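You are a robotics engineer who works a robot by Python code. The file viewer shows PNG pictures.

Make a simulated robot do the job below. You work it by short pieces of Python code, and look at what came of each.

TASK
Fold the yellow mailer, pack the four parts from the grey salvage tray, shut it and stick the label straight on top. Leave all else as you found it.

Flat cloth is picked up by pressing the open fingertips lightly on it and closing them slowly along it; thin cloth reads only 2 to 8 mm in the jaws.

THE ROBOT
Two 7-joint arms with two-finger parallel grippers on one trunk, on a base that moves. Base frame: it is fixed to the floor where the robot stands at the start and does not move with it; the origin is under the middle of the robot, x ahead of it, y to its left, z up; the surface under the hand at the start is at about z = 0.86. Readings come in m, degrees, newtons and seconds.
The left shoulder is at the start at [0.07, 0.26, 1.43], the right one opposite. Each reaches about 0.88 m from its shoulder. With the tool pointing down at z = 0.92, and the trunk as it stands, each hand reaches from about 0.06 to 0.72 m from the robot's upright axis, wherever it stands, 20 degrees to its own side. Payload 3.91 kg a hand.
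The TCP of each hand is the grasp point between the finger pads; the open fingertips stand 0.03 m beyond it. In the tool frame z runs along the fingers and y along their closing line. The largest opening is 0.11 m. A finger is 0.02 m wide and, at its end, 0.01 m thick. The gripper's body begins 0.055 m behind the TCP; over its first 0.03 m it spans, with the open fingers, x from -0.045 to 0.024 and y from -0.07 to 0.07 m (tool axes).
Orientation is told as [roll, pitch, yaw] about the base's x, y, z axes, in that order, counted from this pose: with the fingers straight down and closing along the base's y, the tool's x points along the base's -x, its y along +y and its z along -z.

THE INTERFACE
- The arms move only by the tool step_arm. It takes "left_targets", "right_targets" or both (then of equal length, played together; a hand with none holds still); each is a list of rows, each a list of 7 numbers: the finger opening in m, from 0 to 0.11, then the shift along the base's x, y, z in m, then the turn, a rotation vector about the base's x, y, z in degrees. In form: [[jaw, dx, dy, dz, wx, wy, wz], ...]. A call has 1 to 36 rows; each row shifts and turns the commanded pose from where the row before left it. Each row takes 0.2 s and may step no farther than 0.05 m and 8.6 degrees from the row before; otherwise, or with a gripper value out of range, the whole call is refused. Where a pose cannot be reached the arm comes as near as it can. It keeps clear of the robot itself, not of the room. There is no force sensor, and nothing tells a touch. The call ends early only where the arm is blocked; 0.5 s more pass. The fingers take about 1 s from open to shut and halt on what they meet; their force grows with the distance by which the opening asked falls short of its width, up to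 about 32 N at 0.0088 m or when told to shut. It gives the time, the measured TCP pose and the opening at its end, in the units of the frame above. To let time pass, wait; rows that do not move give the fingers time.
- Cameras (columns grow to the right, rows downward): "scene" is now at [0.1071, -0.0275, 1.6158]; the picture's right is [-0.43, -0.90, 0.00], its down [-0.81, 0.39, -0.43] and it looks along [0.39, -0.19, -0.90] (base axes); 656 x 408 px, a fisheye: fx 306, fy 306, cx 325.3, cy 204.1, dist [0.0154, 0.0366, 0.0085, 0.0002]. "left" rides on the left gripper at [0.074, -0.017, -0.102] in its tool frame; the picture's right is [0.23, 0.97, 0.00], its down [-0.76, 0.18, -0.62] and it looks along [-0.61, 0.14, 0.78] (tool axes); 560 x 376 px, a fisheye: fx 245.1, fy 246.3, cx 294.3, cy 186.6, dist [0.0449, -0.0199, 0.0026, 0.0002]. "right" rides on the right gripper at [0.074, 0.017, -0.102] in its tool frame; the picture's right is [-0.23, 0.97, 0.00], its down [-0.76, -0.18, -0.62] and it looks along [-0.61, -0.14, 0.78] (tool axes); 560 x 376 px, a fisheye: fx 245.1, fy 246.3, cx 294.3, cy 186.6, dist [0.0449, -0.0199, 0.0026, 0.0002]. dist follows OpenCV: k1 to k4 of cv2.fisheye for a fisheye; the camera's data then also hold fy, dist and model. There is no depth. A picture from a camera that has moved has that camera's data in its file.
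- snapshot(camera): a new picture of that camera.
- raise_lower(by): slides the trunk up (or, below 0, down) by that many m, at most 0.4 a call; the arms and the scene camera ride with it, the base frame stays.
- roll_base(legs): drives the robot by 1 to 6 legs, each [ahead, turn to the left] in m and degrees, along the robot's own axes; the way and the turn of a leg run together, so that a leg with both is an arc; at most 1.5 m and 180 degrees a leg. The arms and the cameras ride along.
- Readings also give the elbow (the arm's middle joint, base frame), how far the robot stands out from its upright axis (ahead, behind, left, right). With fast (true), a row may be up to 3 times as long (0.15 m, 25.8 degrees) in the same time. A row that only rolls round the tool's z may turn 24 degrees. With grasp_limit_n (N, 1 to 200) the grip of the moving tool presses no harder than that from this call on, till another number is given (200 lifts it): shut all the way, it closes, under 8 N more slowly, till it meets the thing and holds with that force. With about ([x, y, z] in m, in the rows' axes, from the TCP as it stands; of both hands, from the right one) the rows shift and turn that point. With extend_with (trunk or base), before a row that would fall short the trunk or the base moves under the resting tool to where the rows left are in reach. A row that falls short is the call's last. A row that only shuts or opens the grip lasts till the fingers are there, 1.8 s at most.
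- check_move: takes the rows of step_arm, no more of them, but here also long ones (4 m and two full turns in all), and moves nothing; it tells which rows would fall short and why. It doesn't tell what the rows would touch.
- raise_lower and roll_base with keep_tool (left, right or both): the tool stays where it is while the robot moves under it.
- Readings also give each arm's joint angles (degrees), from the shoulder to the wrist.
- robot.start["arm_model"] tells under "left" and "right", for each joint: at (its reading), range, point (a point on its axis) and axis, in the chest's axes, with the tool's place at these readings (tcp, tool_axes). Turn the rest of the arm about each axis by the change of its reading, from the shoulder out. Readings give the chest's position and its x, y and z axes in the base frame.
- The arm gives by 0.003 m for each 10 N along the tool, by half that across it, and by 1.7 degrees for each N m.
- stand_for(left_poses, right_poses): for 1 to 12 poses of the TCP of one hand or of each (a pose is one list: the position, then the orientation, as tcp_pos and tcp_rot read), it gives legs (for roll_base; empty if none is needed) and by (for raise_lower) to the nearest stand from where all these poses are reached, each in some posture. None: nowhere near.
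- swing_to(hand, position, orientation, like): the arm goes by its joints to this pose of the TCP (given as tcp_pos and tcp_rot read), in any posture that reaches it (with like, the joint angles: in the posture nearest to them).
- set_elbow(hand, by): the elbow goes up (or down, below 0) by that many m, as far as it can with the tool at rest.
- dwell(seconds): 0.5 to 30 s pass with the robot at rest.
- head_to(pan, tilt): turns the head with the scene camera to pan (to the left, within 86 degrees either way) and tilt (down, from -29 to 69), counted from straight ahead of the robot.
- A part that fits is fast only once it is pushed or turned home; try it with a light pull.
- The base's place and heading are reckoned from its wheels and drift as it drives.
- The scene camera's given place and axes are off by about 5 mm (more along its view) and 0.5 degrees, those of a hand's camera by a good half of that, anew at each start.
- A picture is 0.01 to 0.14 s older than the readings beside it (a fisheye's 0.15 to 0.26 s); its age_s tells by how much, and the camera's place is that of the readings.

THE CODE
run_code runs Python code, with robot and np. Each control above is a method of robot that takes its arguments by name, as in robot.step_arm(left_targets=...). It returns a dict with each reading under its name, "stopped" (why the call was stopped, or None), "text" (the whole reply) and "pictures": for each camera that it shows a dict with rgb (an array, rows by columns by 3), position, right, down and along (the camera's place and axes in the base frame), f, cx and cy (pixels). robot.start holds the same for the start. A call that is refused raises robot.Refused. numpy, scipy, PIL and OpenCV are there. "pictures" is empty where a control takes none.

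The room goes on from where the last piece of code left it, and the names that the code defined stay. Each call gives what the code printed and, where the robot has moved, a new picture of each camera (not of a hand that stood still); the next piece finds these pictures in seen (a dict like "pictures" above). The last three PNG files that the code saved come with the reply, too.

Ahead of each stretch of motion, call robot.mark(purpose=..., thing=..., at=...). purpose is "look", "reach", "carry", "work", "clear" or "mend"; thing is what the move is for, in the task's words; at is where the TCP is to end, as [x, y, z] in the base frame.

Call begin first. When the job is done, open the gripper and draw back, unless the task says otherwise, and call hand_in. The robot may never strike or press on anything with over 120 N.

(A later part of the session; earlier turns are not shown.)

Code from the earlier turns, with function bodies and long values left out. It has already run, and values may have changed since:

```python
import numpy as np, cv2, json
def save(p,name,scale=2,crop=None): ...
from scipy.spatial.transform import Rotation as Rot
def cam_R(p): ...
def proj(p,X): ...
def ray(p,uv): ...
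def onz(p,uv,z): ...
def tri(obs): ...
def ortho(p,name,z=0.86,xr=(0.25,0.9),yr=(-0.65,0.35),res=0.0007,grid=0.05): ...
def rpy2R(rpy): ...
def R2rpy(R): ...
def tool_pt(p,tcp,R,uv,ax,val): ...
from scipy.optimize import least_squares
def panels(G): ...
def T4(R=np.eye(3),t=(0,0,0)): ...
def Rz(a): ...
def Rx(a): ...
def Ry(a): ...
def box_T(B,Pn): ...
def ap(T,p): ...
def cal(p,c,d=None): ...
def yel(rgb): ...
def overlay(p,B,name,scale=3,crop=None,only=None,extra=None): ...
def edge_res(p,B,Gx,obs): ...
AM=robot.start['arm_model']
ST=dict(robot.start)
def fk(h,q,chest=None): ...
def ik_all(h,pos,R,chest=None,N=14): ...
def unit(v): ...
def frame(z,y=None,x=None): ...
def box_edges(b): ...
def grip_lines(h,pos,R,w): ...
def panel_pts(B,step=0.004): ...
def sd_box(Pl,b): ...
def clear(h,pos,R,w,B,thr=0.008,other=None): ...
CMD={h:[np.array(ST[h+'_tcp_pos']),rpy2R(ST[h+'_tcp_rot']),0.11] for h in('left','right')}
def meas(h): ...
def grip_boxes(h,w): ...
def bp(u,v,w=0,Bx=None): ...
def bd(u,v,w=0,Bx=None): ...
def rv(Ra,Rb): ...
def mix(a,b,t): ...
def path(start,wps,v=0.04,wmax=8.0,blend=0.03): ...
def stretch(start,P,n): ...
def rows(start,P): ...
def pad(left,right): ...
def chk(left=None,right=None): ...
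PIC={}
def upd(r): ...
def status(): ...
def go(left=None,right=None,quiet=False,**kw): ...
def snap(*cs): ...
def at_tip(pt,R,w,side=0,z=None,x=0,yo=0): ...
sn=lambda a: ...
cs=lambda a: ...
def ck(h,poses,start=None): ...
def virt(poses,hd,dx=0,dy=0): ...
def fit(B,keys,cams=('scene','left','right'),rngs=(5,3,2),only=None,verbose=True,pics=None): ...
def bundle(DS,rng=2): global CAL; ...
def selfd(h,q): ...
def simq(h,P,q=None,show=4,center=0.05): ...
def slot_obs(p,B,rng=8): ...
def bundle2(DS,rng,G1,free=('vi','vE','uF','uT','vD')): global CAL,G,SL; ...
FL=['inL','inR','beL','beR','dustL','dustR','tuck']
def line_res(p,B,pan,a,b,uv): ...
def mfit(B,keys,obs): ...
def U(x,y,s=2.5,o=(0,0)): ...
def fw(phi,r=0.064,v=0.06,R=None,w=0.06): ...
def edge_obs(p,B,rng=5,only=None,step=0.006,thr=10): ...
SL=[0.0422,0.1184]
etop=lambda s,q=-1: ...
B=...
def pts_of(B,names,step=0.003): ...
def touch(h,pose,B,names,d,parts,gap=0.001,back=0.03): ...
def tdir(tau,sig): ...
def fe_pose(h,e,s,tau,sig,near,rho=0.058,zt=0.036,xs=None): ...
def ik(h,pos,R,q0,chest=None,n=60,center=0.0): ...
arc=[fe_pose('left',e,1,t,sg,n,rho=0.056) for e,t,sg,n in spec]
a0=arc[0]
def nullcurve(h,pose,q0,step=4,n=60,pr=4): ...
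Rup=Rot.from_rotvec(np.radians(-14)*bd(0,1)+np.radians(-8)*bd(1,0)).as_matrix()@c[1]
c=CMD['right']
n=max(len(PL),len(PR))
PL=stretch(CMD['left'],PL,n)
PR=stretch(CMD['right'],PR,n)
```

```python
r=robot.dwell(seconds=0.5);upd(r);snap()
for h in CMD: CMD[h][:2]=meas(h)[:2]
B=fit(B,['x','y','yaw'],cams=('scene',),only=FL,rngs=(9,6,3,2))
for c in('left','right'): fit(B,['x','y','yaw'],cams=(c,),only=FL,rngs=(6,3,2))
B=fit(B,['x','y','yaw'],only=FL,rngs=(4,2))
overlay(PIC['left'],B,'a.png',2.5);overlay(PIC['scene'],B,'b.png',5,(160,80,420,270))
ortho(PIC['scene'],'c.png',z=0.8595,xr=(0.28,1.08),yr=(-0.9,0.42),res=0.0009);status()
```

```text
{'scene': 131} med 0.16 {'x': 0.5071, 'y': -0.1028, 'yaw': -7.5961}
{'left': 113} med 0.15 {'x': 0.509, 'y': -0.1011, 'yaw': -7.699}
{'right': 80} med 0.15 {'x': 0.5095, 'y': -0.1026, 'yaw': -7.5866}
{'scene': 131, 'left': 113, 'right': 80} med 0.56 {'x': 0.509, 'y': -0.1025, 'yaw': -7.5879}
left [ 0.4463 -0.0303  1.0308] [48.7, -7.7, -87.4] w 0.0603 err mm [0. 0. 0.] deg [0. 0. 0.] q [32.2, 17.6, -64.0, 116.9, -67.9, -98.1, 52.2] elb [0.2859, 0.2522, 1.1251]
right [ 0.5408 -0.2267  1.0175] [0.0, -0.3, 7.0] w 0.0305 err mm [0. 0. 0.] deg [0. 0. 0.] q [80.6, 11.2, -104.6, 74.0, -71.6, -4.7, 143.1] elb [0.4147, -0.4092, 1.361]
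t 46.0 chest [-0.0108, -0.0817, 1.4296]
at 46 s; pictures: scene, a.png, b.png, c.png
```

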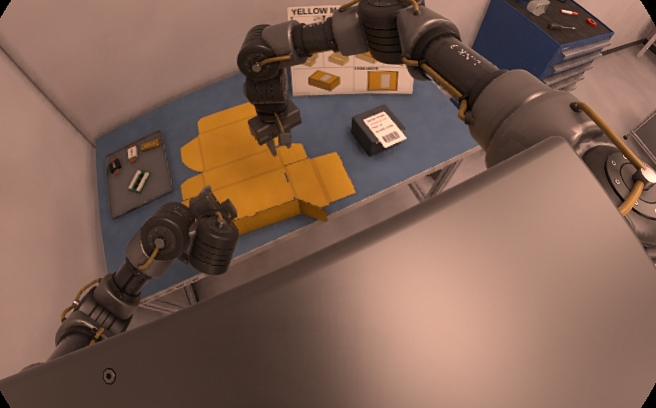

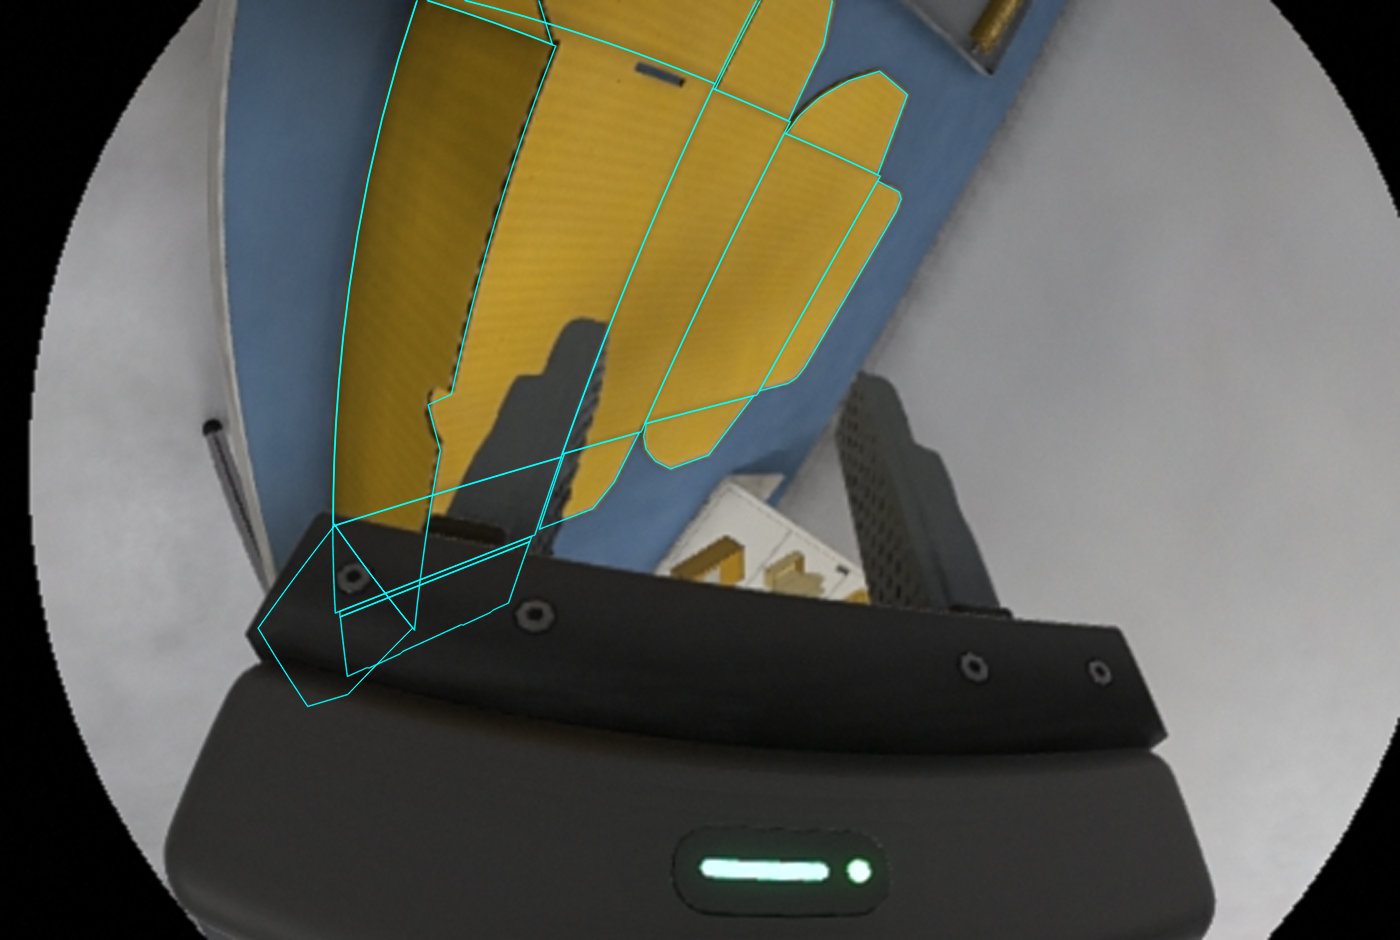

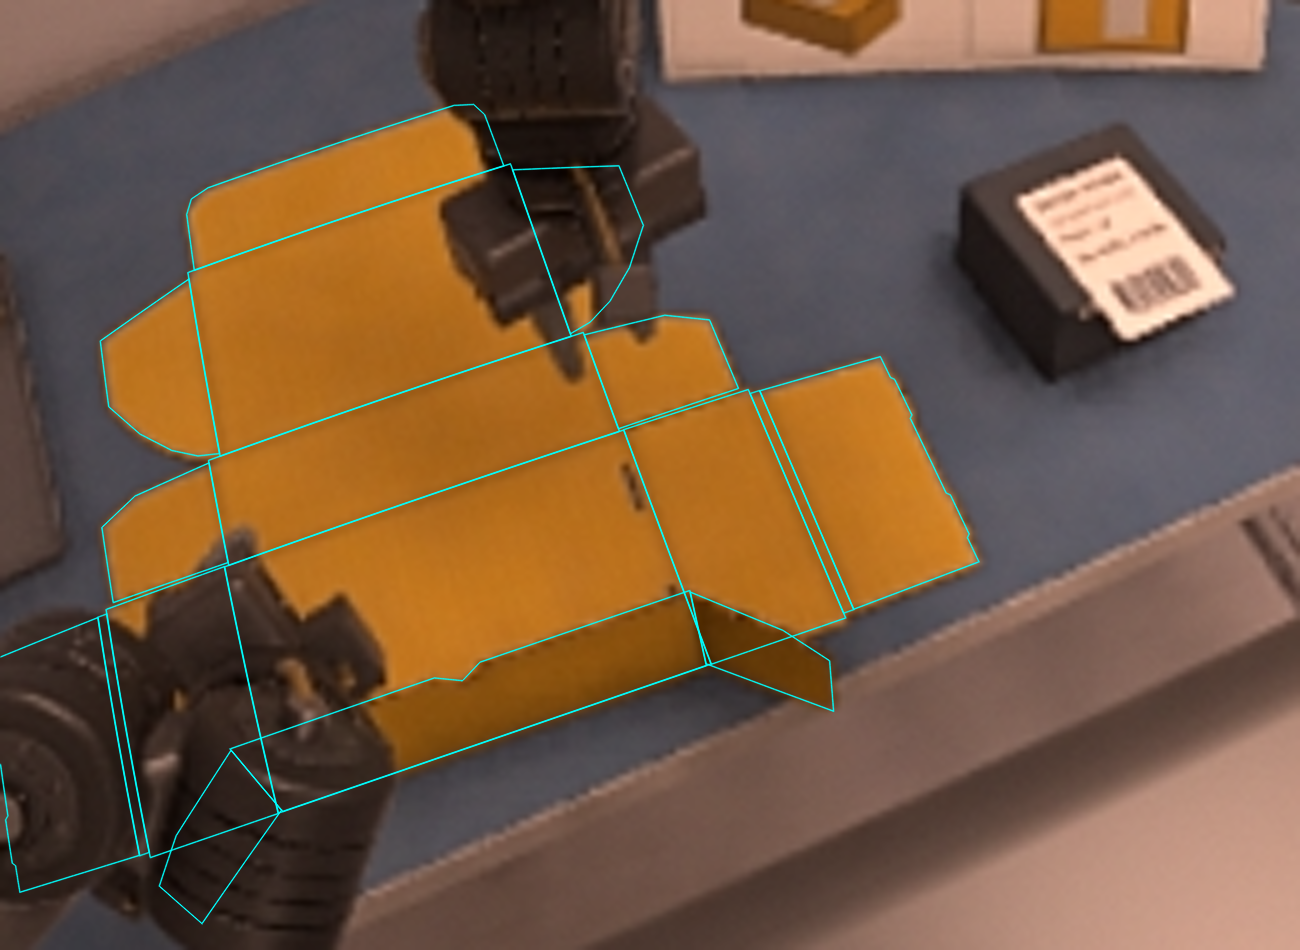

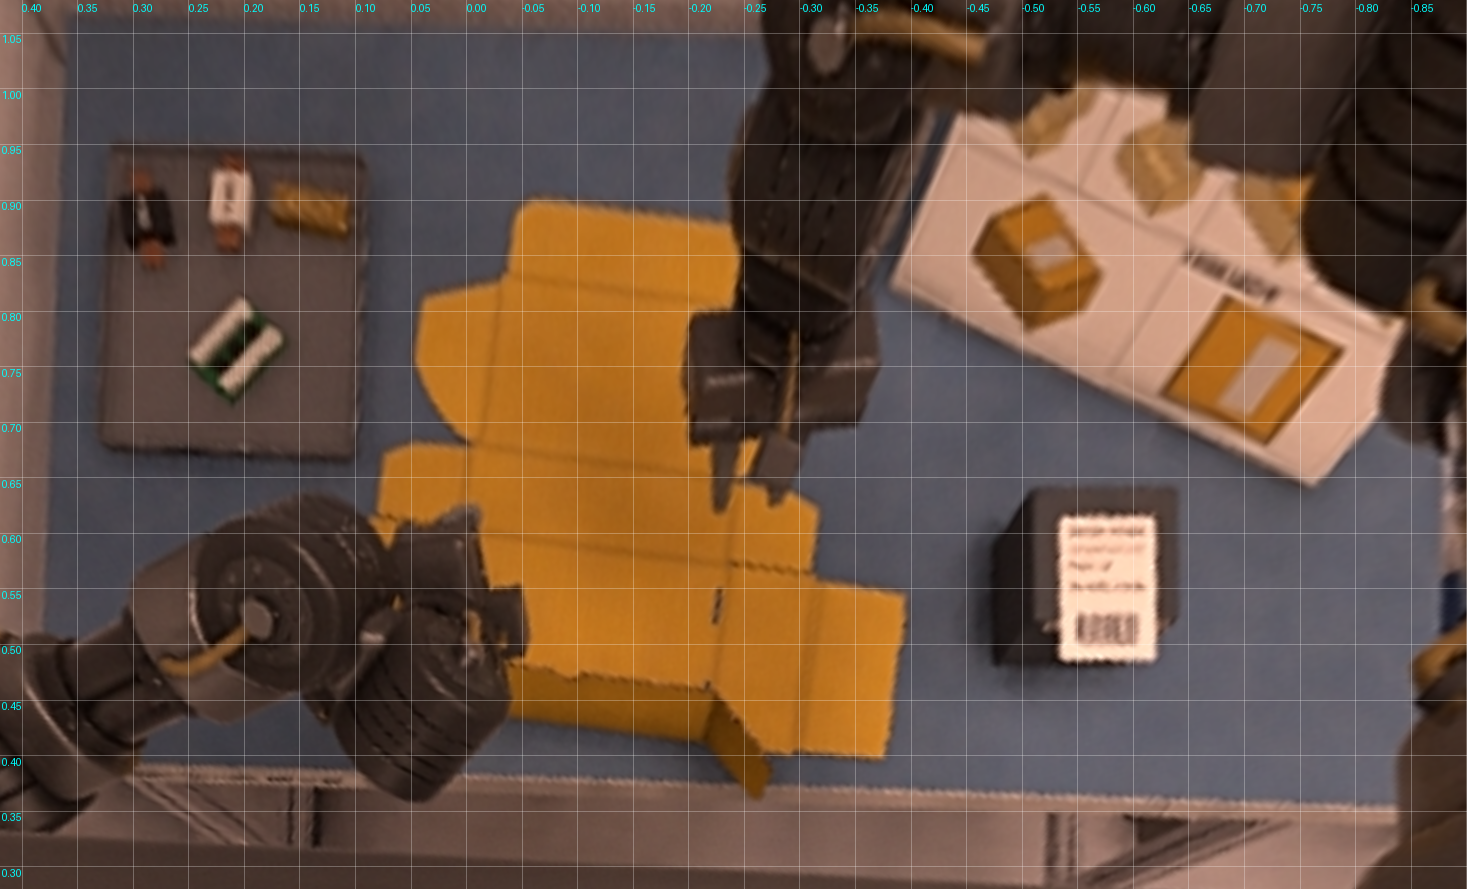

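```python
def ik_pref(h,pose,qp,n=150):
    rg=np.array(AM[h]['range'])
    def f(q):
        p,Rc,_,_=fk(h,q);return np.r_[(p-pose[0])*1000,np.degrees(Rot.from_matrix(Rc@pose[1].T).as_rotvec())*5,(q-np.array(qp))*np.array([0.002,0.02,0.02,0.002,0.02,0.002,0.001])]
    s=least_squares(f,np.clip(qp,rg[:,0]+2,rg[:,1]-2),bounds=(rg[:,0]+1,rg[:,1]-1));return s.x,np.abs(s.fun[:6]).max()
def show(h,q): print(h,np.round(q).astype(int),'self',round(selfd(h,q),3),'elb',np.round(fk(h,q)[2][3],3))
def swing_sim(h,q1,w,other=None,Bx=None):
    q0=np.array(ST[h+'_joint angles'])
    for t in np.linspace(0,1,11):
        q=q0+(q1-q0)*t;p,R,pts,_=fk(h,q)
        print('  %.1f'%t,np.round(p,3),'elb',np.round(pts[3],2),'self',round(selfd(h,q),3),clear(h,p,R,w,Bx or B,thr=0.02,other=other))
RpL=frame((0,0,-1),x=bd(0,1));RpR=frame((0,0,-1),x=bd(0,-1))
holdL=at_tip(bp(0.010,0.06,0.0),RpL,0.11)
q,e=ik_pref('left',holdL,[20,0,-15,80,0,-90,-70]);show('left',q);print(e)
simq('left',path(CMD['left'],[(holdL[0]+[0,0,0.08],RpL,0.11),holdL]),center=0.02,show=1)
specR=[(-58,32,0,-0.14),(-38,32,0,-0.135),(-17,31,0,-0.125),(4,29,0,-0.115),(25,26,0,-0.105),(45,23,0,-0.10),(65,19,0,-0.097),(85,15,0,-0.094),(105,11,0,-0.091),(125,7,0,-0.088),(143,4,0,-0.085),(156,2,0,-0.083),(164,1,0,-0.0825)]
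arc=[fe_pose('right',e,-1,t,sg,n,rho=0.056) for e,t,sg,n in specR]
a0=arc[0];preR=[a0[0]+bd(-0.01,0.0,0.075),a0[1],0.03]
for j7 in(90,-90):
    q,e=ik_pref('right',preR,[-10,8,-10,115,0,-70,j7]);show('right',q);print(e)
```

```text
left [ 24 -10 -20  66  -1 -92 -71] self 0.022 elb [0.248 0.091 1.103]
0.00045316004543272115
left 0 [ 25  15 -50 114 -63 -93  32] e 0.0 0.0 self 0.016 elb [0.25 0.24 1.1 ]
left 1 [ 17   6 -32 110 -62 -93  10] e 0.0 0.0 self 0.001 elb [0.21 0.19 1.08]
left 2 [ 14  -4 -18 104 -62 -97  -8] e 0.0 0.0 self -0.006 elb [0.19 0.13 1.07]
left 3 [  16  -11   -9   97  -60 -101  -21] e 0.0 0.0 self -0.012 elb [0.2  0.09 1.08]
left 4 [  20  -15   -4   88  -57 -105  -29] e 0.0 0.0 self -0.017 elb [0.22 0.07 1.1 ]
left 5 [  25  -15   -2   77  -54 -106  -33] e 0.0 0.0 self -0.018 elb [0.25 0.07 1.11]
left 6 [ 28 -12  -7  66 -52 -99 -31] e 0.0 0.0 self -0.009 elb [0.27 0.08 1.12]
left 7 [ 30  -7 -15  58 -49 -88 -29] e 0.0 0.0 self 0.006 elb [0.28 0.11 1.12]
right [   7   21  -49  129  -40 -102    6] self -0.012 elb [ 0.102 -0.465  1.074]
0.011199818261746911
right [   7   21  -49  129  -40 -102    6] self -0.012 elb [ 0.102 -0.465  1.074]
0.01132175658715196
at 46 s; pictures: none, as the robot has not moved
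```

```python
preR=[a0[0]+bd(-0.005,0.0,0.06),a0[1],0.03]
for q0 in([-15,8,-10,125,0,-70,90],[-15,8,-10,125,0,-70,-60]):
    nullcurve('right',preR,q0,pr=3);print()
nullcurve('right',arc[-1],[0,0,-10,100,0,-90,-60],pr=5);print(preR[0],a0[0])
```

```text
[  -4    4  -22  125  -82 -102   17] self -0.006 elb [ 0.049 -0.361  1.05 ]
[  -2    9  -29  126  -73 -101   16] self -0.006 elb [ 0.059 -0.39   1.053]
[   1   13  -35  126  -65 -101   15] self -0.006 elb [ 0.072 -0.417  1.058]
[   4   17  -41  126  -56 -100   13] self -0.006 elb [ 0.087 -0.441  1.065]
[   7   21  -48  126  -47 -100   12] self -0.006 elb [ 0.103 -0.462  1.073]
[ 11  24 -55 126 -39 -99  10] self -0.007 elb [ 0.121 -0.479  1.083]
[ 15  26 -62 127 -30 -99   9] self -0.007 elb [ 0.14  -0.494  1.094]
[ 19  28 -69 127 -22 -99   7] self -0.007 elb [ 0.159 -0.505  1.105]
[ 25  30 -79 127 -11 -99   5] self -0.008 elb [ 0.186 -0.515  1.121]
[ 30  31 -86 127  -3 -99   4] self -0.008 elb [ 0.206 -0.519  1.134]
[ 34  31 -94 127   5 -99   2] self -0.008 elb [ 0.227 -0.52   1.146]
[  39   30 -101  127   13  -99    1] self -0.008 elb [ 0.247 -0.519  1.159]
[  44   29 -108  127   21  -99   -1] self -0.009 elb [ 0.267 -0.514  1.172]
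[  48   27 -116  127   29  -99   -2] self -0.009 elb [ 0.287 -0.506  1.185]
[  52   25 -123  126   37  -99   -4] self -0.009 elb [ 0.306 -0.494  1.198]
[  56   22 -130  126   46 -100   -5] self -0.01 elb [ 0.325 -0.48   1.211]
[  59   19 -136  126   54 -100   -7] self -0.01 elb [ 0.341 -0.462  1.223]
[  62   15 -143  126   63 -100   -8] self -0.011 elb [ 0.357 -0.441  1.235]


[  16  -22    8   81  -83 -114   -7] self -0.027 elb [ 0.176 -0.215  1.098]
[  13  -18    0   85  -68 -109  -15] self -0.022 elb [ 0.165 -0.233  1.087]
[  12  -15   -7   88  -53 -107  -25] self -0.019 elb [ 0.155 -0.25   1.079]
[  11  -12  -13   90  -37 -105  -34] self -0.016 elb [ 0.149 -0.266  1.073]
[  11   -9  -20   91  -21 -104  -44] self -0.011 elb [ 0.146 -0.281  1.07 ]
[  11   -7  -26   92   -5 -104  -53] self -0.003 elb [ 0.149 -0.294  1.068]
[  13   -4  -34   92   14 -104  -65] self 0.005 elb [ 0.157 -0.307  1.069]
[  15   -2  -41   90   30 -105  -75] self 0.005 elb [ 0.168 -0.316  1.072]
[  18   -1  -47   89   46 -106  -84] self 0.003 elb [ 0.183 -0.322  1.077]
[  21    0  -53   86   62 -108  -94] self 0.001 elb [ 0.201 -0.325  1.084]
[  25    0  -60   83   77 -112 -103] self -0.004 elb [ 0.222 -0.327  1.094]
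[ 0.3331 -0.2229  0.9817] [ 0.3381 -0.2236  0.9217]
at 46 s; pictures: none, as the robot has not moved
```

```python
specR=[(-60,22,0,-0.14),(-38,22,0,-0.135),(-17,21,0,-0.125),(4,20,0,-0.115),(25,18,0,-0.105),(45,16,0,-0.10),(65,14,0,-0.097),(85,11,0,-0.094),(105,8,0,-0.091),(125,6,0,-0.088),(143,4,0,-0.085),(156,2,0,-0.083),(164,1,0,-0.0825)]
arc=[fe_pose('right',e,-1,t,sg,n,rho=0.056) for e,t,sg,n in specR]
a0=arc[0];preR=[a0[0]+bd(-0.005,0.01,0.065),a0[1],0.006]
PR=path(CMD['right'],[(*preR,0.035,0.03),(*a0,0.02)])
for p in PR: print(p[0],round(p[2],3),clear('right',*p,B,thr=0.012))
for (e,t,sg,n),p in zip(specR,arc): print(e,p[0],round(p[2],3),clear('right',*p,dict(B,front=91.5,feR=max(e,-44)),thr=0.006,other=('left',*holdL)))
chk(right=PR+arc);simq('right',PR+arc,center=0.02,show=3)
preL=[holdL[0]+[0,0,0.09],RpL,0.06]
qL,e=ik_pref('left',preL,[20,0,-15,80,10,-90,-80]);show('left',qL);swing_sim('left',qL,0.06,other=('right',*meas('right')))
```

```text
[ 0.5212 -0.2252  1.0148] 0.028 []
[ 0.5015 -0.2237  1.012 ] 0.025 []
[ 0.4819 -0.2222  1.0093] 0.023 []
[ 0.4622 -0.2207  1.0066] 0.021 []
[ 0.4426 -0.2191  1.0038] 0.018 []
[ 0.4229 -0.2176  1.0011] 0.016 []
[ 0.4033 -0.2161  0.9984] 0.014 []
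[ 0.3836 -0.2146  0.9957] 0.011 []
[ 0.364  -0.2131  0.9927] 0.009 []
[ 0.3452 -0.213   0.9816] 0.006 []
[ 0.3399 -0.2156  0.9617] 0.005 []
[ 0.3408 -0.2187  0.943 ] 0.005 []
[ 0.3419 -0.2217  0.9244] 0.004 []
-60 [ 0.3419 -0.2217  0.9244] 0.004 []
-38 [ 0.349  -0.2428  0.9233] 0.009 [('tip-', 'feR', 1.4)]
-17 [ 0.3619 -0.2576  0.922 ] 0.018 [('tip-', 'feR', 1.1)]
4 [ 0.3774 -0.2643  0.9202] 0.031 [('tip-', 'feR', 0.9)]
25 [ 0.3918 -0.2636  0.92  ] 0.038 [('tip-', 'feR', 0.8)]
45 [ 0.4039 -0.2574  0.9194] 0.049 [('tip-', 'feR', 1.2), ('fin-', 'feR', 4.9)]
65 [ 0.414  -0.2462  0.9192] 0.059 [('tip-', 'feR', 1.5), ('fin-', 'feR', 3.4)]
85 [ 0.4234 -0.2302  0.9206] 0.065 [('tip-', 'feR', 1.2), ('fin-', 'feR', 1.9)]
105 [ 0.4303 -0.2138  0.9226] 0.063 [('tip-', 'feR', 1.1), ('fin-', 'feR', 1.0)]
125 [ 0.4343 -0.196   0.9242] 0.056 [('tip-', 'feR', 1.1), ('fin-', 'feR', 1.4)]
143 [ 0.4345 -0.1793  0.9257] 0.042 [('tip+', 'front', 3.7), ('tip-', 'feR', 1.0), ('fin-', 'feR', 3.2)]
156 [ 0.4325 -0.169   0.9268] 0.03 [('tip+', 'front', 1.8), ('fin+', 'front', 3.8), ('tip-', 'feR', 1.1), ('fin-', 'feR', 3.9)]
164 [ 0.4297 -0.1639  0.9271] 0.021 [('tip+', 'front', 1.6), ('fin+', 'front', 3.1), ('tip-', 'feR', 1.0), ('fin-', 'feR', 3.5)]
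check 26 rows: every row is in reach
right 0 [  81   12 -107   81  -71   -8  142] e 0.0 0.0 self 0.105 elb [ 0.41 -0.41  1.36]
right 3 [  82   12 -113   98  -71  -20  138] e 0.0 0.0 self 0.104 elb [ 0.41 -0.41  1.37]
right 6 [  82    8 -120  112  -73  -32  136] e 0.0 0.0 self 0.094 elb [ 0.42 -0.39  1.36]
right 9 [  79   -1 -130  122  -77  -46  136] e 0.0 0.0 self 0.08 elb [ 0.41 -0.33  1.34]
right 12 [  71    3 -131  113  -70  -53  120] e 0.0 0.0 self 0.072 elb [ 0.4  -0.36  1.29]
right 15 [  71   14 -127  113  -62  -53  104] e 0.0 0.0 self 0.072 elb [ 0.39 -0.43  1.29]
right 18 [  70   19 -119  105  -59  -43   88] e 0.0 0.0 self 0.083 elb [ 0.38 -0.46  1.29]
right 21 [  70   13 -112   94  -63  -29   83] e 0.0 0.0 self 0.096 elb [ 0.39 -0.42  1.29]
right 24 [  70    7 -110   86  -66  -20   83] e 0.0 0.0 self 0.099 elb [ 0.4  -0.38  1.29]
right 25 [  70    6 -110   85  -66  -19   83] e 0.0 0.0 self 0.1 elb [ 0.4  -0.38  1.29]
left [  26   -9  -23   81    8 -108  -77] self 0.001 elb [0.255 0.092 1.107]
  0.0 [ 0.446 -0.03   1.032] elb [0.29 0.25 1.12] self 0.015 []
  0.1 [ 0.467 -0.038  1.038] elb [0.28 0.23 1.12] self 0.016 []
  0.2 [ 0.487 -0.044  1.042] elb [0.28 0.22 1.12] self 0.004 []
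  0.3 [ 0.504 -0.046  1.044] elb [0.28 0.2  1.11] self -0.007 []
  0.4 [ 0.519 -0.047  1.043] elb [0.28 0.19 1.11] self -0.013 []
  0.5 [ 0.53  -0.045  1.039] elb [0.28 0.17 1.11] self -0.014 []
  0.6 [ 0.538 -0.043  1.033] elb [0.27 0.15 1.11] self -0.015 []
  0.7 [ 0.541 -0.041  1.023] elb [0.27 0.14 1.11] self -0.015 []
  0.8 [ 0.541 -0.04   1.011] elb [0.26 0.12 1.11] self -0.007 []
  0.9 [ 0.536 -0.041  0.997] elb [0.26 0.11 1.11] self 0.001 []
  1.0 [ 0.527 -0.044  0.981] elb [0.26 0.09 1.11] self 0.001 []
at 46 s; pictures: scene
```

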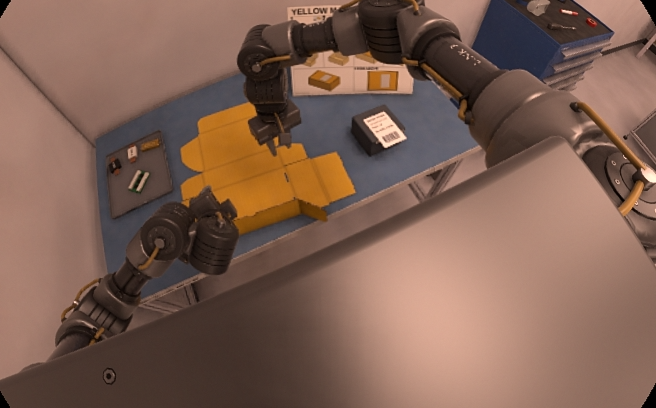

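```python
preL=at_tip(bp(0.02,0.055,0.10),frame(tdir(24,-8),x=bd(0,1)),0.06)
qL,e=ik_pref('left',preL,[20,0,-15,80,0,-90,-80]);show('left',qL);swing_sim('left',qL,0.06,other=('right',*meas('right')))
PL=path(preL,[(holdL[0]+[0,0,0.025],RpL,0.11,0.025,0.02),(holdL[0]-[0,0,0.004],RpL,0.11,0.012)])
simq('left',PL,q=qL,center=0.02,show=1)
for p in PL: print(clear('left',*p,B,thr=0.008))
```

```text
left [ 13  -6 -21  98  -1 -87 -73] self 0.028 elb [0.183 0.118 1.071]
  0.0 [ 0.446 -0.03   1.032] elb [0.29 0.25 1.12] self 0.015 []
  0.1 [ 0.454 -0.044  1.034] elb [0.28 0.24 1.12] self 0.018 []
  0.2 [ 0.462 -0.057  1.036] elb [0.27 0.22 1.11] self 0.009 []
  0.3 [ 0.471 -0.067  1.038] elb [0.26 0.21 1.1 ] self 0.001 []
  0.4 [ 0.481 -0.073  1.039] elb [0.25 0.2  1.09] self -0.002 []
  0.5 [ 0.492 -0.077  1.038] elb [0.24 0.18 1.09] self -0.001 []
  0.6 [ 0.502 -0.077  1.034] elb [0.23 0.17 1.08] self 0.001 []
  0.7 [ 0.511 -0.073  1.028] elb [0.22 0.16 1.08] self 0.003 []
  0.8 [ 0.518 -0.067  1.019] elb [0.21 0.14 1.08] self 0.01 []
  0.9 [ 0.523 -0.057  1.005] elb [0.2  0.13 1.07] self 0.019 []
  1.0 [ 0.525 -0.045  0.988] elb [0.18 0.12 1.07] self 0.028 []
left 0 [ 16  -7 -21  92  -1 -91 -73] e 0.0 0.0 self 0.023 elb [0.2  0.11 1.08]
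left 1 [ 19  -8 -21  84  -1 -94 -72] e 0.0 0.0 self 0.019 elb [0.22 0.1  1.09]
left 2 [ 22  -9 -21  76   0 -96 -72] e 0.0 0.0 self 0.017 elb [0.24 0.1  1.1 ]
left 3 [ 24 -10 -21  70   0 -95 -72] e 0.0 0.0 self 0.018 elb [0.25 0.09 1.1 ]
left 4 [ 24 -10 -21  67   0 -93 -72] e 0.0 0.0 self 0.02 elb [0.25 0.09 1.1 ]
left 5 [ 24 -10 -21  65   0 -91 -72] e 0.0 0.0 self 0.023 elb [0.25 0.09 1.1 ]
[]
[]
[]
[]
[('tip+', 'base', 7.0), ('tip-', 'base', 7.0)]
[('tip+', 'base', -3.1), ('tip-', 'base', -2.9), ('tip+', 'back', 6.4), ('tip+', 'TABLE', -2.7), ('tip-', 'TABLE', -2.7)]
at 46 s; pictures: none, as the robot has not moved
```

```python
def swing(h,pose,q):
    r=robot.swing_to(hand=h,position=[float(x) for x in pose[0]],orientation=[float(x) for x in R2rpy(pose[1])],like=[float(x) for x in q]);upd(r)
    if r['stopped']: print('STOPPED',r['stopped']);CMD[h][:2]=meas(h)[:2]
    else: CMD[h][:2]=[np.array(pose[0]),pose[1]]
    status();return not r['stopped']
robot.mark(purpose="reach",thing="floor of the yellow mailer (to hold it)",at=holdL[0].tolist())
if swing('left',preL,qL):
    PL=path(CMD['left'],[(holdL[0]+[0,0,0.025],RpL,0.11,0.02,0.02),(holdL[0]-[0,0,0.0035],RpL,0.11,0.01)])
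    PR=path(CMD['right'],[(*preR,0.035,0.03),(*a0,0.02)]);PR+=[PR[-1]]
    for a,b in zip(PL,PR): print(clear('left',*a,B,thr=0.001,other=('right',*b)))
    chk(PL,PR)
    robot.mark(purpose="reach",thing="right front ear of the yellow mailer",at=a0[0].tolist())
    go(PL,PR);snap()
    overlay(PIC['right'],B,'a.png',2.5,extra=grip_lines('right',*meas('right'))[:60]);overlay(PIC['left'],B,'b.png',2.5)
```

```text
left [ 0.5233 -0.045   0.9889] [24.4, -7.5, -100.9] w 0.0603 err mm [-1.4 -0.1  0.5] deg [-0.2 -0.1 -0. ] q [12.9, -5.9, -20.0, 98.4, -7.6, -87.2, -68.0] elb [0.1819, 0.1185, 1.0717]
right [ 0.5405 -0.2268  1.0177] [0.0, -0.3, 7.0] w 0.0305 err mm [-0.3 -0.1  0.2] deg [0. 0. 0.] q [80.6, 11.2, -104.5, 74.0, -71.6, -4.7, 143.1] elb [0.4147, -0.4092, 1.361]
t 49.0 chest [-0.0113, -0.0816, 1.4292]
[]
[]
[]
[]
[]
[]
[('tip+', 'base', -3.1), ('tip-', 'base', -2.9), ('tip+', 'TABLE', -2.2), ('tip-', 'TABLE', -2.2)]
check 14 rows: every row is in reach
NOTE ["left joints allow a turn about the tool's z of: [250.0, -10.0]", "right joints allow a turn about the tool's z of: [50.0, -300.0]"]
left [ 0.5255 -0.043   0.8926] [-0.1, 0.2, -97.7] w 0.1097 err mm [-1.3  1.3  4.8] deg [ 0.2  0.1 -0.1] q [24.4, -9.4, -19.7, 65.7, -6.2, -91.9, -66.7] elb [0.2511, 0.0939, 1.1052]
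right [ 0.3418 -0.2219  0.9268] [-22.2, 0.2, 82.5] w 0.0031 err mm [-0.1 -0.2  2.4] deg [-0.2 -0.2  0.1] q [72.6, 1.7, -133.8, 113.6, -68.1, -52.5, 122.2] elb [0.4015, -0.3523, 1.2968]
t 52.2 chest [-0.012, -0.0821, 1.4304]
at 52 s; pictures: scene, right, left, a.png, b.png
```

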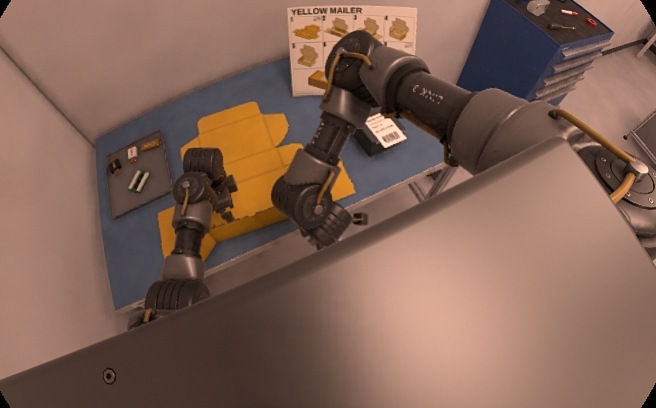

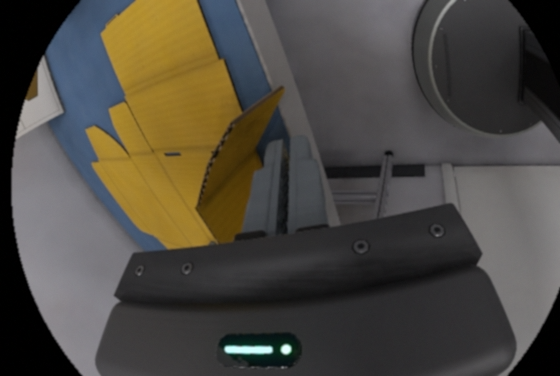

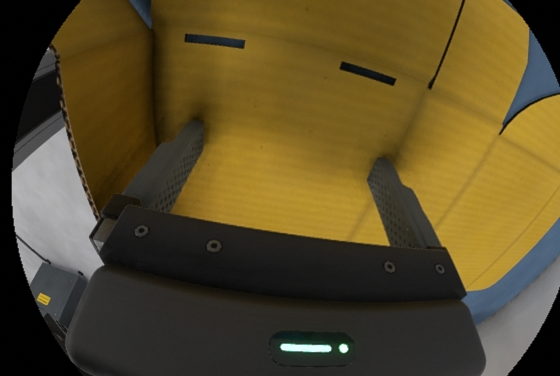

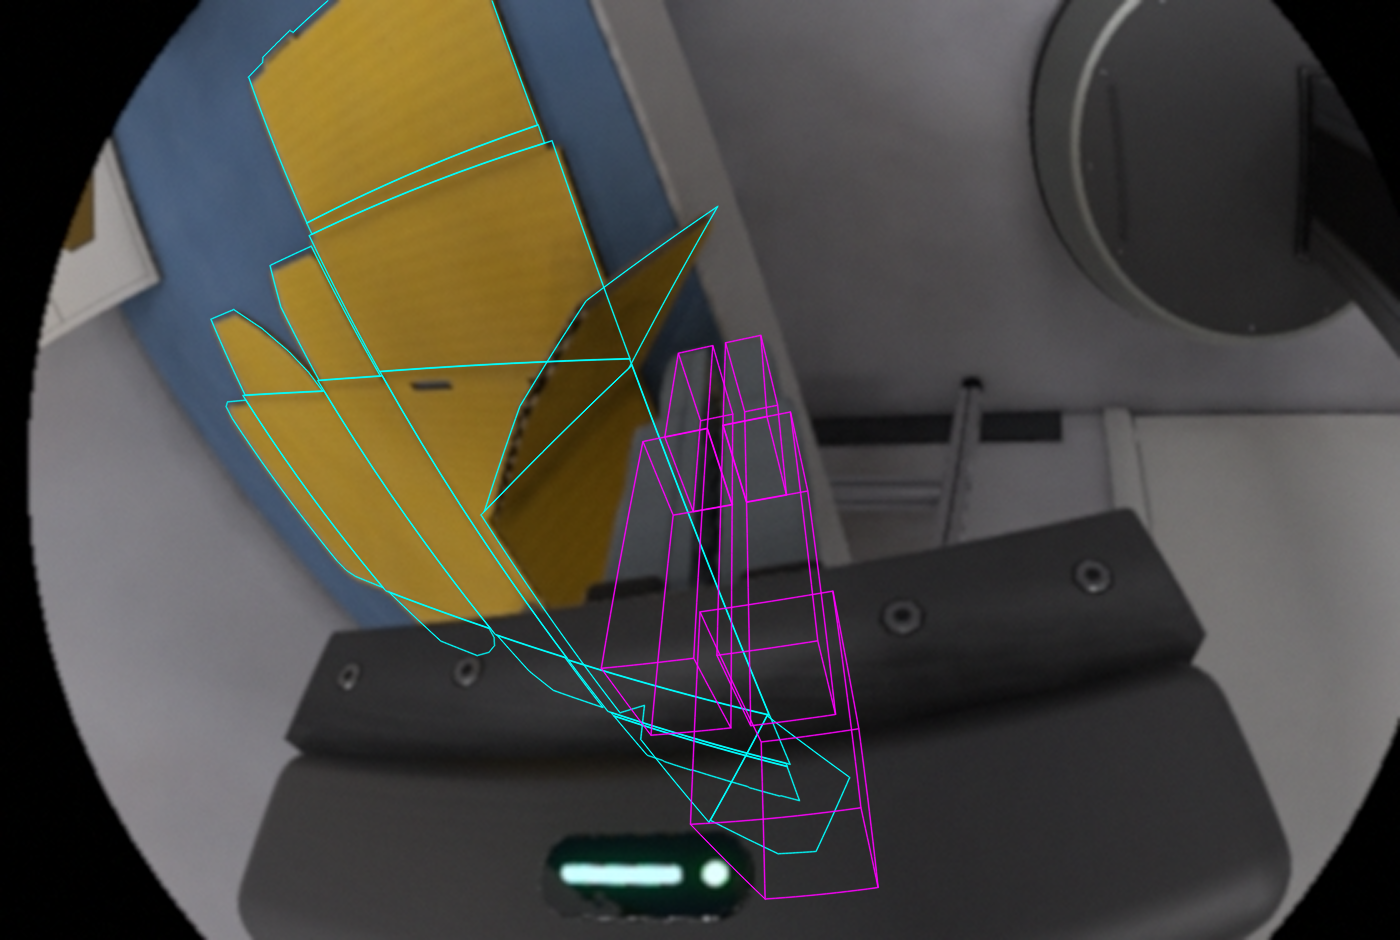

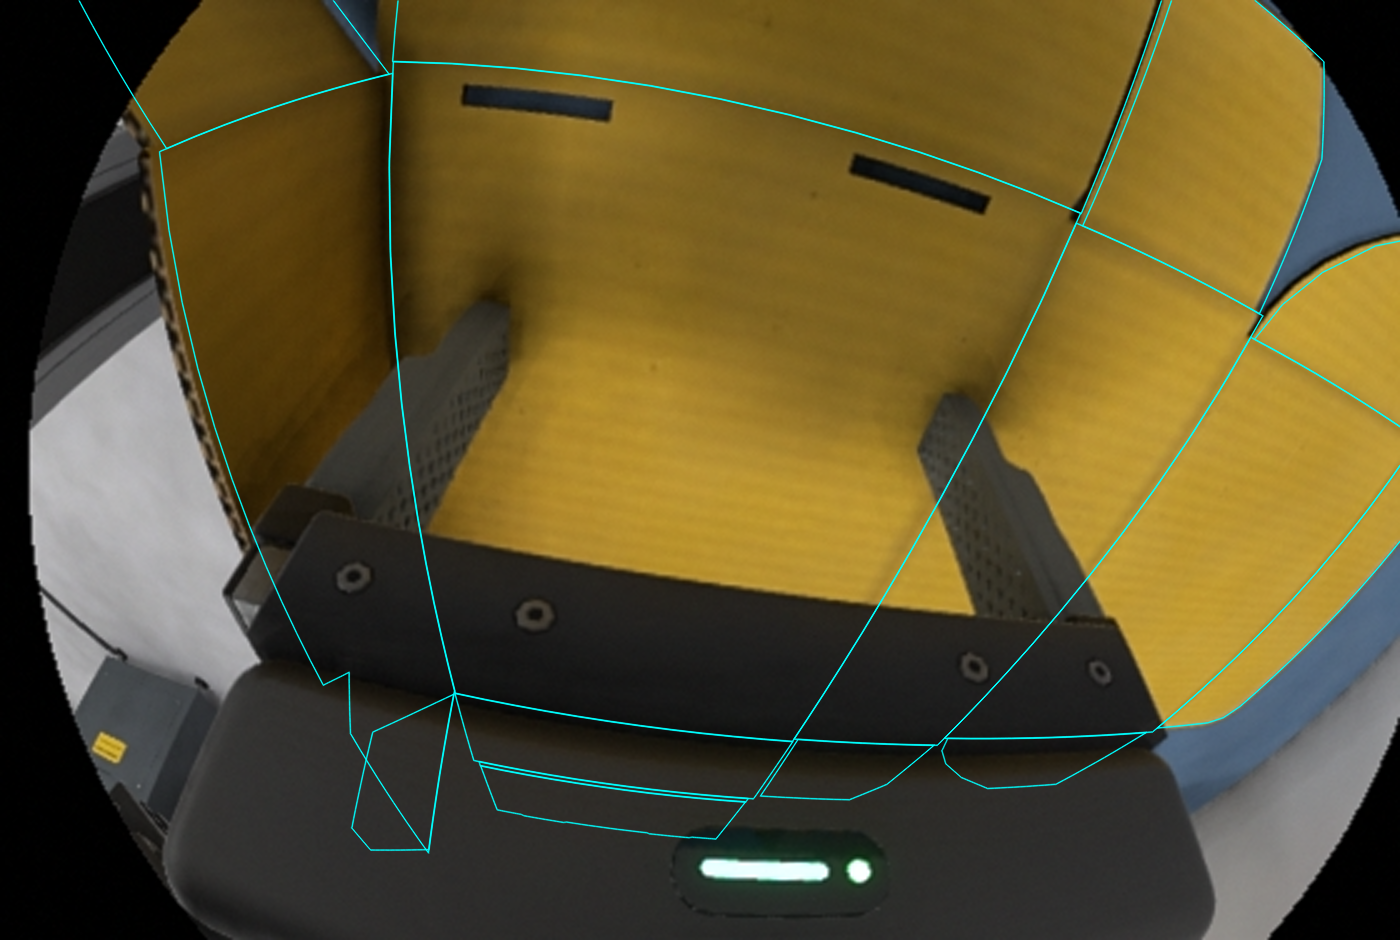

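```python
def dens(start,P,step=0.012):
    out=[];a=start
    for b in P:
        n=max(1,int(np.ceil(max(np.linalg.norm(b[0]-a[0])/step,np.linalg.norm(rv(a[1],b[1]))/8,abs(b[2]-a[2])/0.012)-0.25)))
        out+=[mix(a,b,(i+1)/n) for i in range(n)];a=b
    return out
PR=dens(CMD['right'],arc[1:],0.013);print(len(PR));chk(right=PR)
robot.mark(purpose="work",thing="right front ear of the yellow mailer",at=arc[-1][0].tolist())
go(right=PR);r=robot.dwell(seconds=9);upd(r);snap();status()
overlay(PIC['right'],dict(B,front=91,feR=164),'a.png',2.5,only=['front','feR','base','outR','inR']);overlay(PIC['left'],dict(B,front=91,feR=164),'b.png',2.5)
```

```text
19
check 19 rows: every row is in reach
NOTE ["right joints allow a turn about the tool's z of: [100.0, -270.0]"]
left [ 0.5257 -0.0427  0.8926] [0.1, 0.1, -97.7] w 0.1097 err mm [-1.1  1.6  4.8] deg [ 0.1 -0.1 -0.1] q [24.3, -9.4, -19.5, 65.6, -6.3, -91.6, -66.7] elb [0.2478, 0.0908, 1.1042]
right [ 0.4323 -0.1656  0.928 ] [-1.4, 0.3, 82.0] w 0.0226 err mm [ 2.6 -1.7  0.9] deg [-0.4 -0.4 -0.4] q [72.5, 4.9, -114.9, 85.4, -62.6, -16.7, 85.6] elb [0.4009, -0.3693, 1.305]
t 56.4 chest [-0.0117, -0.0821, 1.431]
left [ 0.5256 -0.0426  0.8926] [0.0, 0.1, -97.7] w 0.1097 err mm [-1.2  1.7  4.8] deg [ 0.1 -0.  -0.1] q [24.3, -9.4, -19.6, 65.6, -6.3, -91.6, -66.7] elb [0.2478, 0.0908, 1.1042]
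right [ 0.4319 -0.1654  0.928 ] [-1.4, 0.3, 82.0] w 0.0226 err mm [ 2.2 -1.5  0.9] deg [-0.4 -0.4 -0.4] q [72.5, 4.9, -114.9, 85.5, -62.5, -16.8, 85.6] elb [0.4009, -0.3693, 1.305]
t 65.4 chest [-0.0118, -0.0822, 1.431]
at 65 s; pictures: scene, right, a.png, b.png
```

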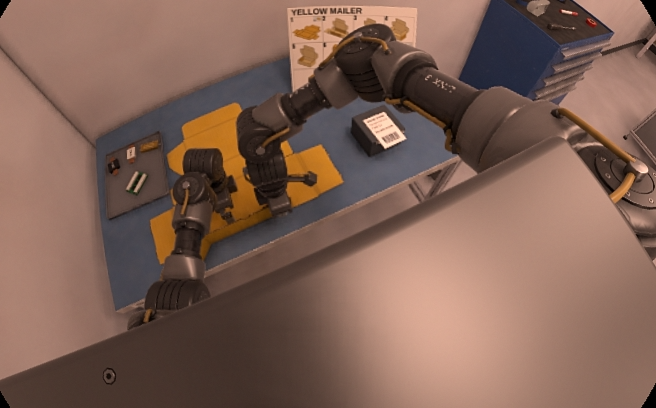

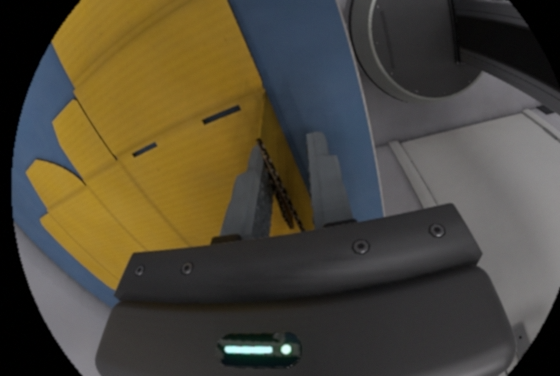

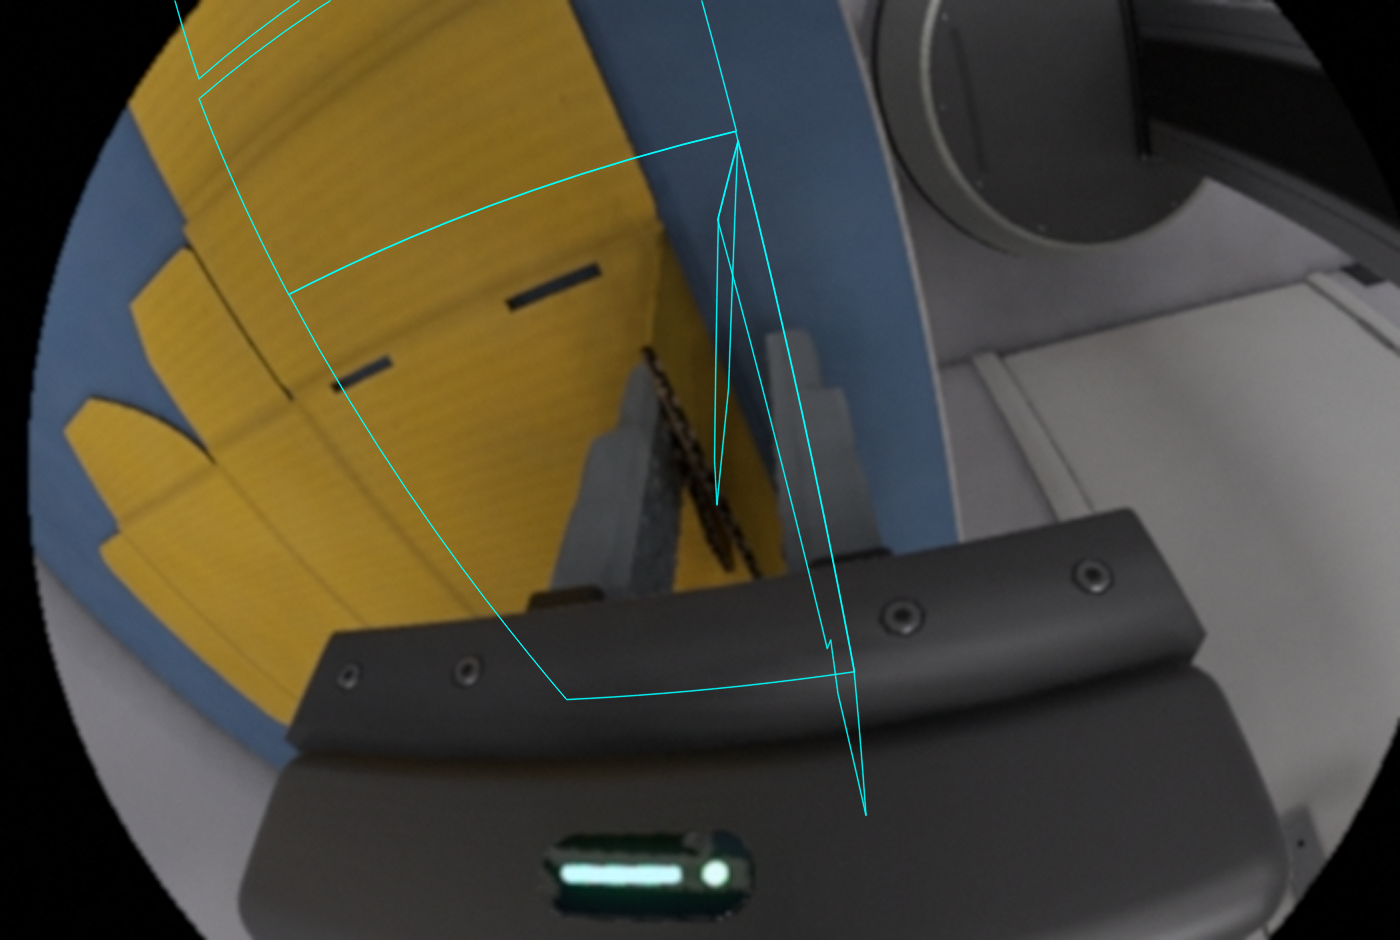

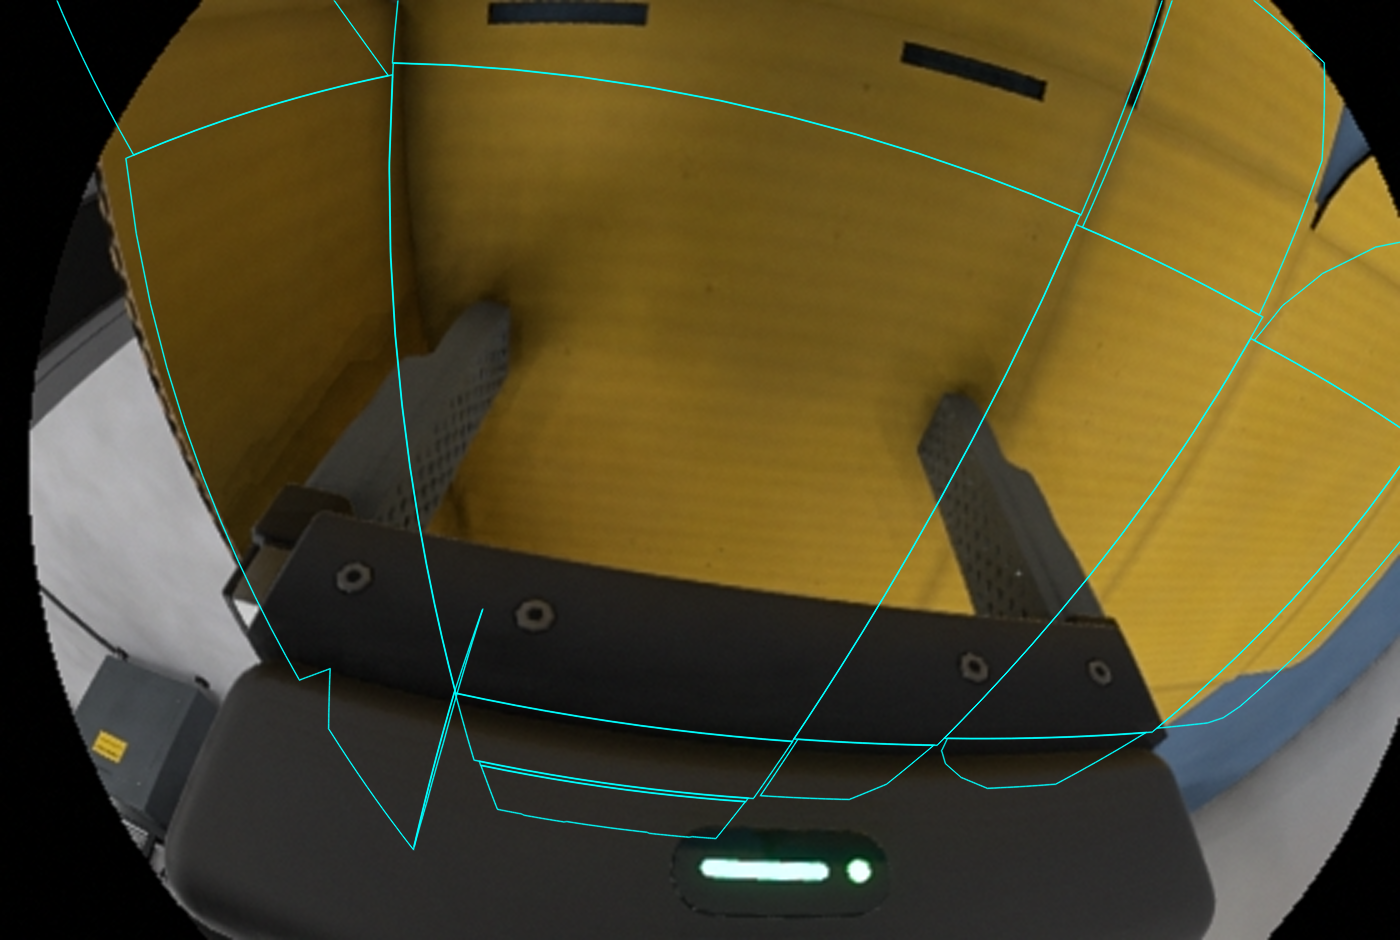

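```python
B=mfit(dict(B,front=90,feR=175),['x','y','yaw'],[('right',U(508,305),'base',(-SL[0]+0.016,-SL[1])),('right',U(598,268),'base',(-SL[0]-0.016,-SL[1])),('right',U(390,361),'base',(SL[0]-0.016,-SL[1])),('left',U(903,52),'base',(SL[0]-0.016,SL[1])),('left',U(1045,92),'base',(SL[0]+0.016,SL[1])),('left',U(647,14),'base',(-SL[0]+0.016,SL[1]))])
B=fit(B,['x','y','yaw'],only=FL,rngs=(4,2))
save(PIC['right'],'a.png',9,(200,70,350,240))
overlay(PIC['right'],B,'b.png',9,(200,70,350,240),only=['front','feR','base','outR','inR'],extra=grip_lines('right',*meas('right'))[:60])
overlay(PIC['scene'],B,'c.png',5,(130,80,390,290))
```

```text
{'x': 0.5255, 'y': -0.0794, 'yaw': -1.6126} res [-0.4 -2.3 -0.4 -2.7 -0.6 -2.3  1.7 -1.5 -0.4 -2.3  0.7 -0.9]
{'scene': 147, 'left': 32, 'right': 85} med 0.53 {'x': 0.5264, 'y': -0.08, 'yaw': -1.7167}
at 65 s; pictures: a.png, b.png, c.png
```

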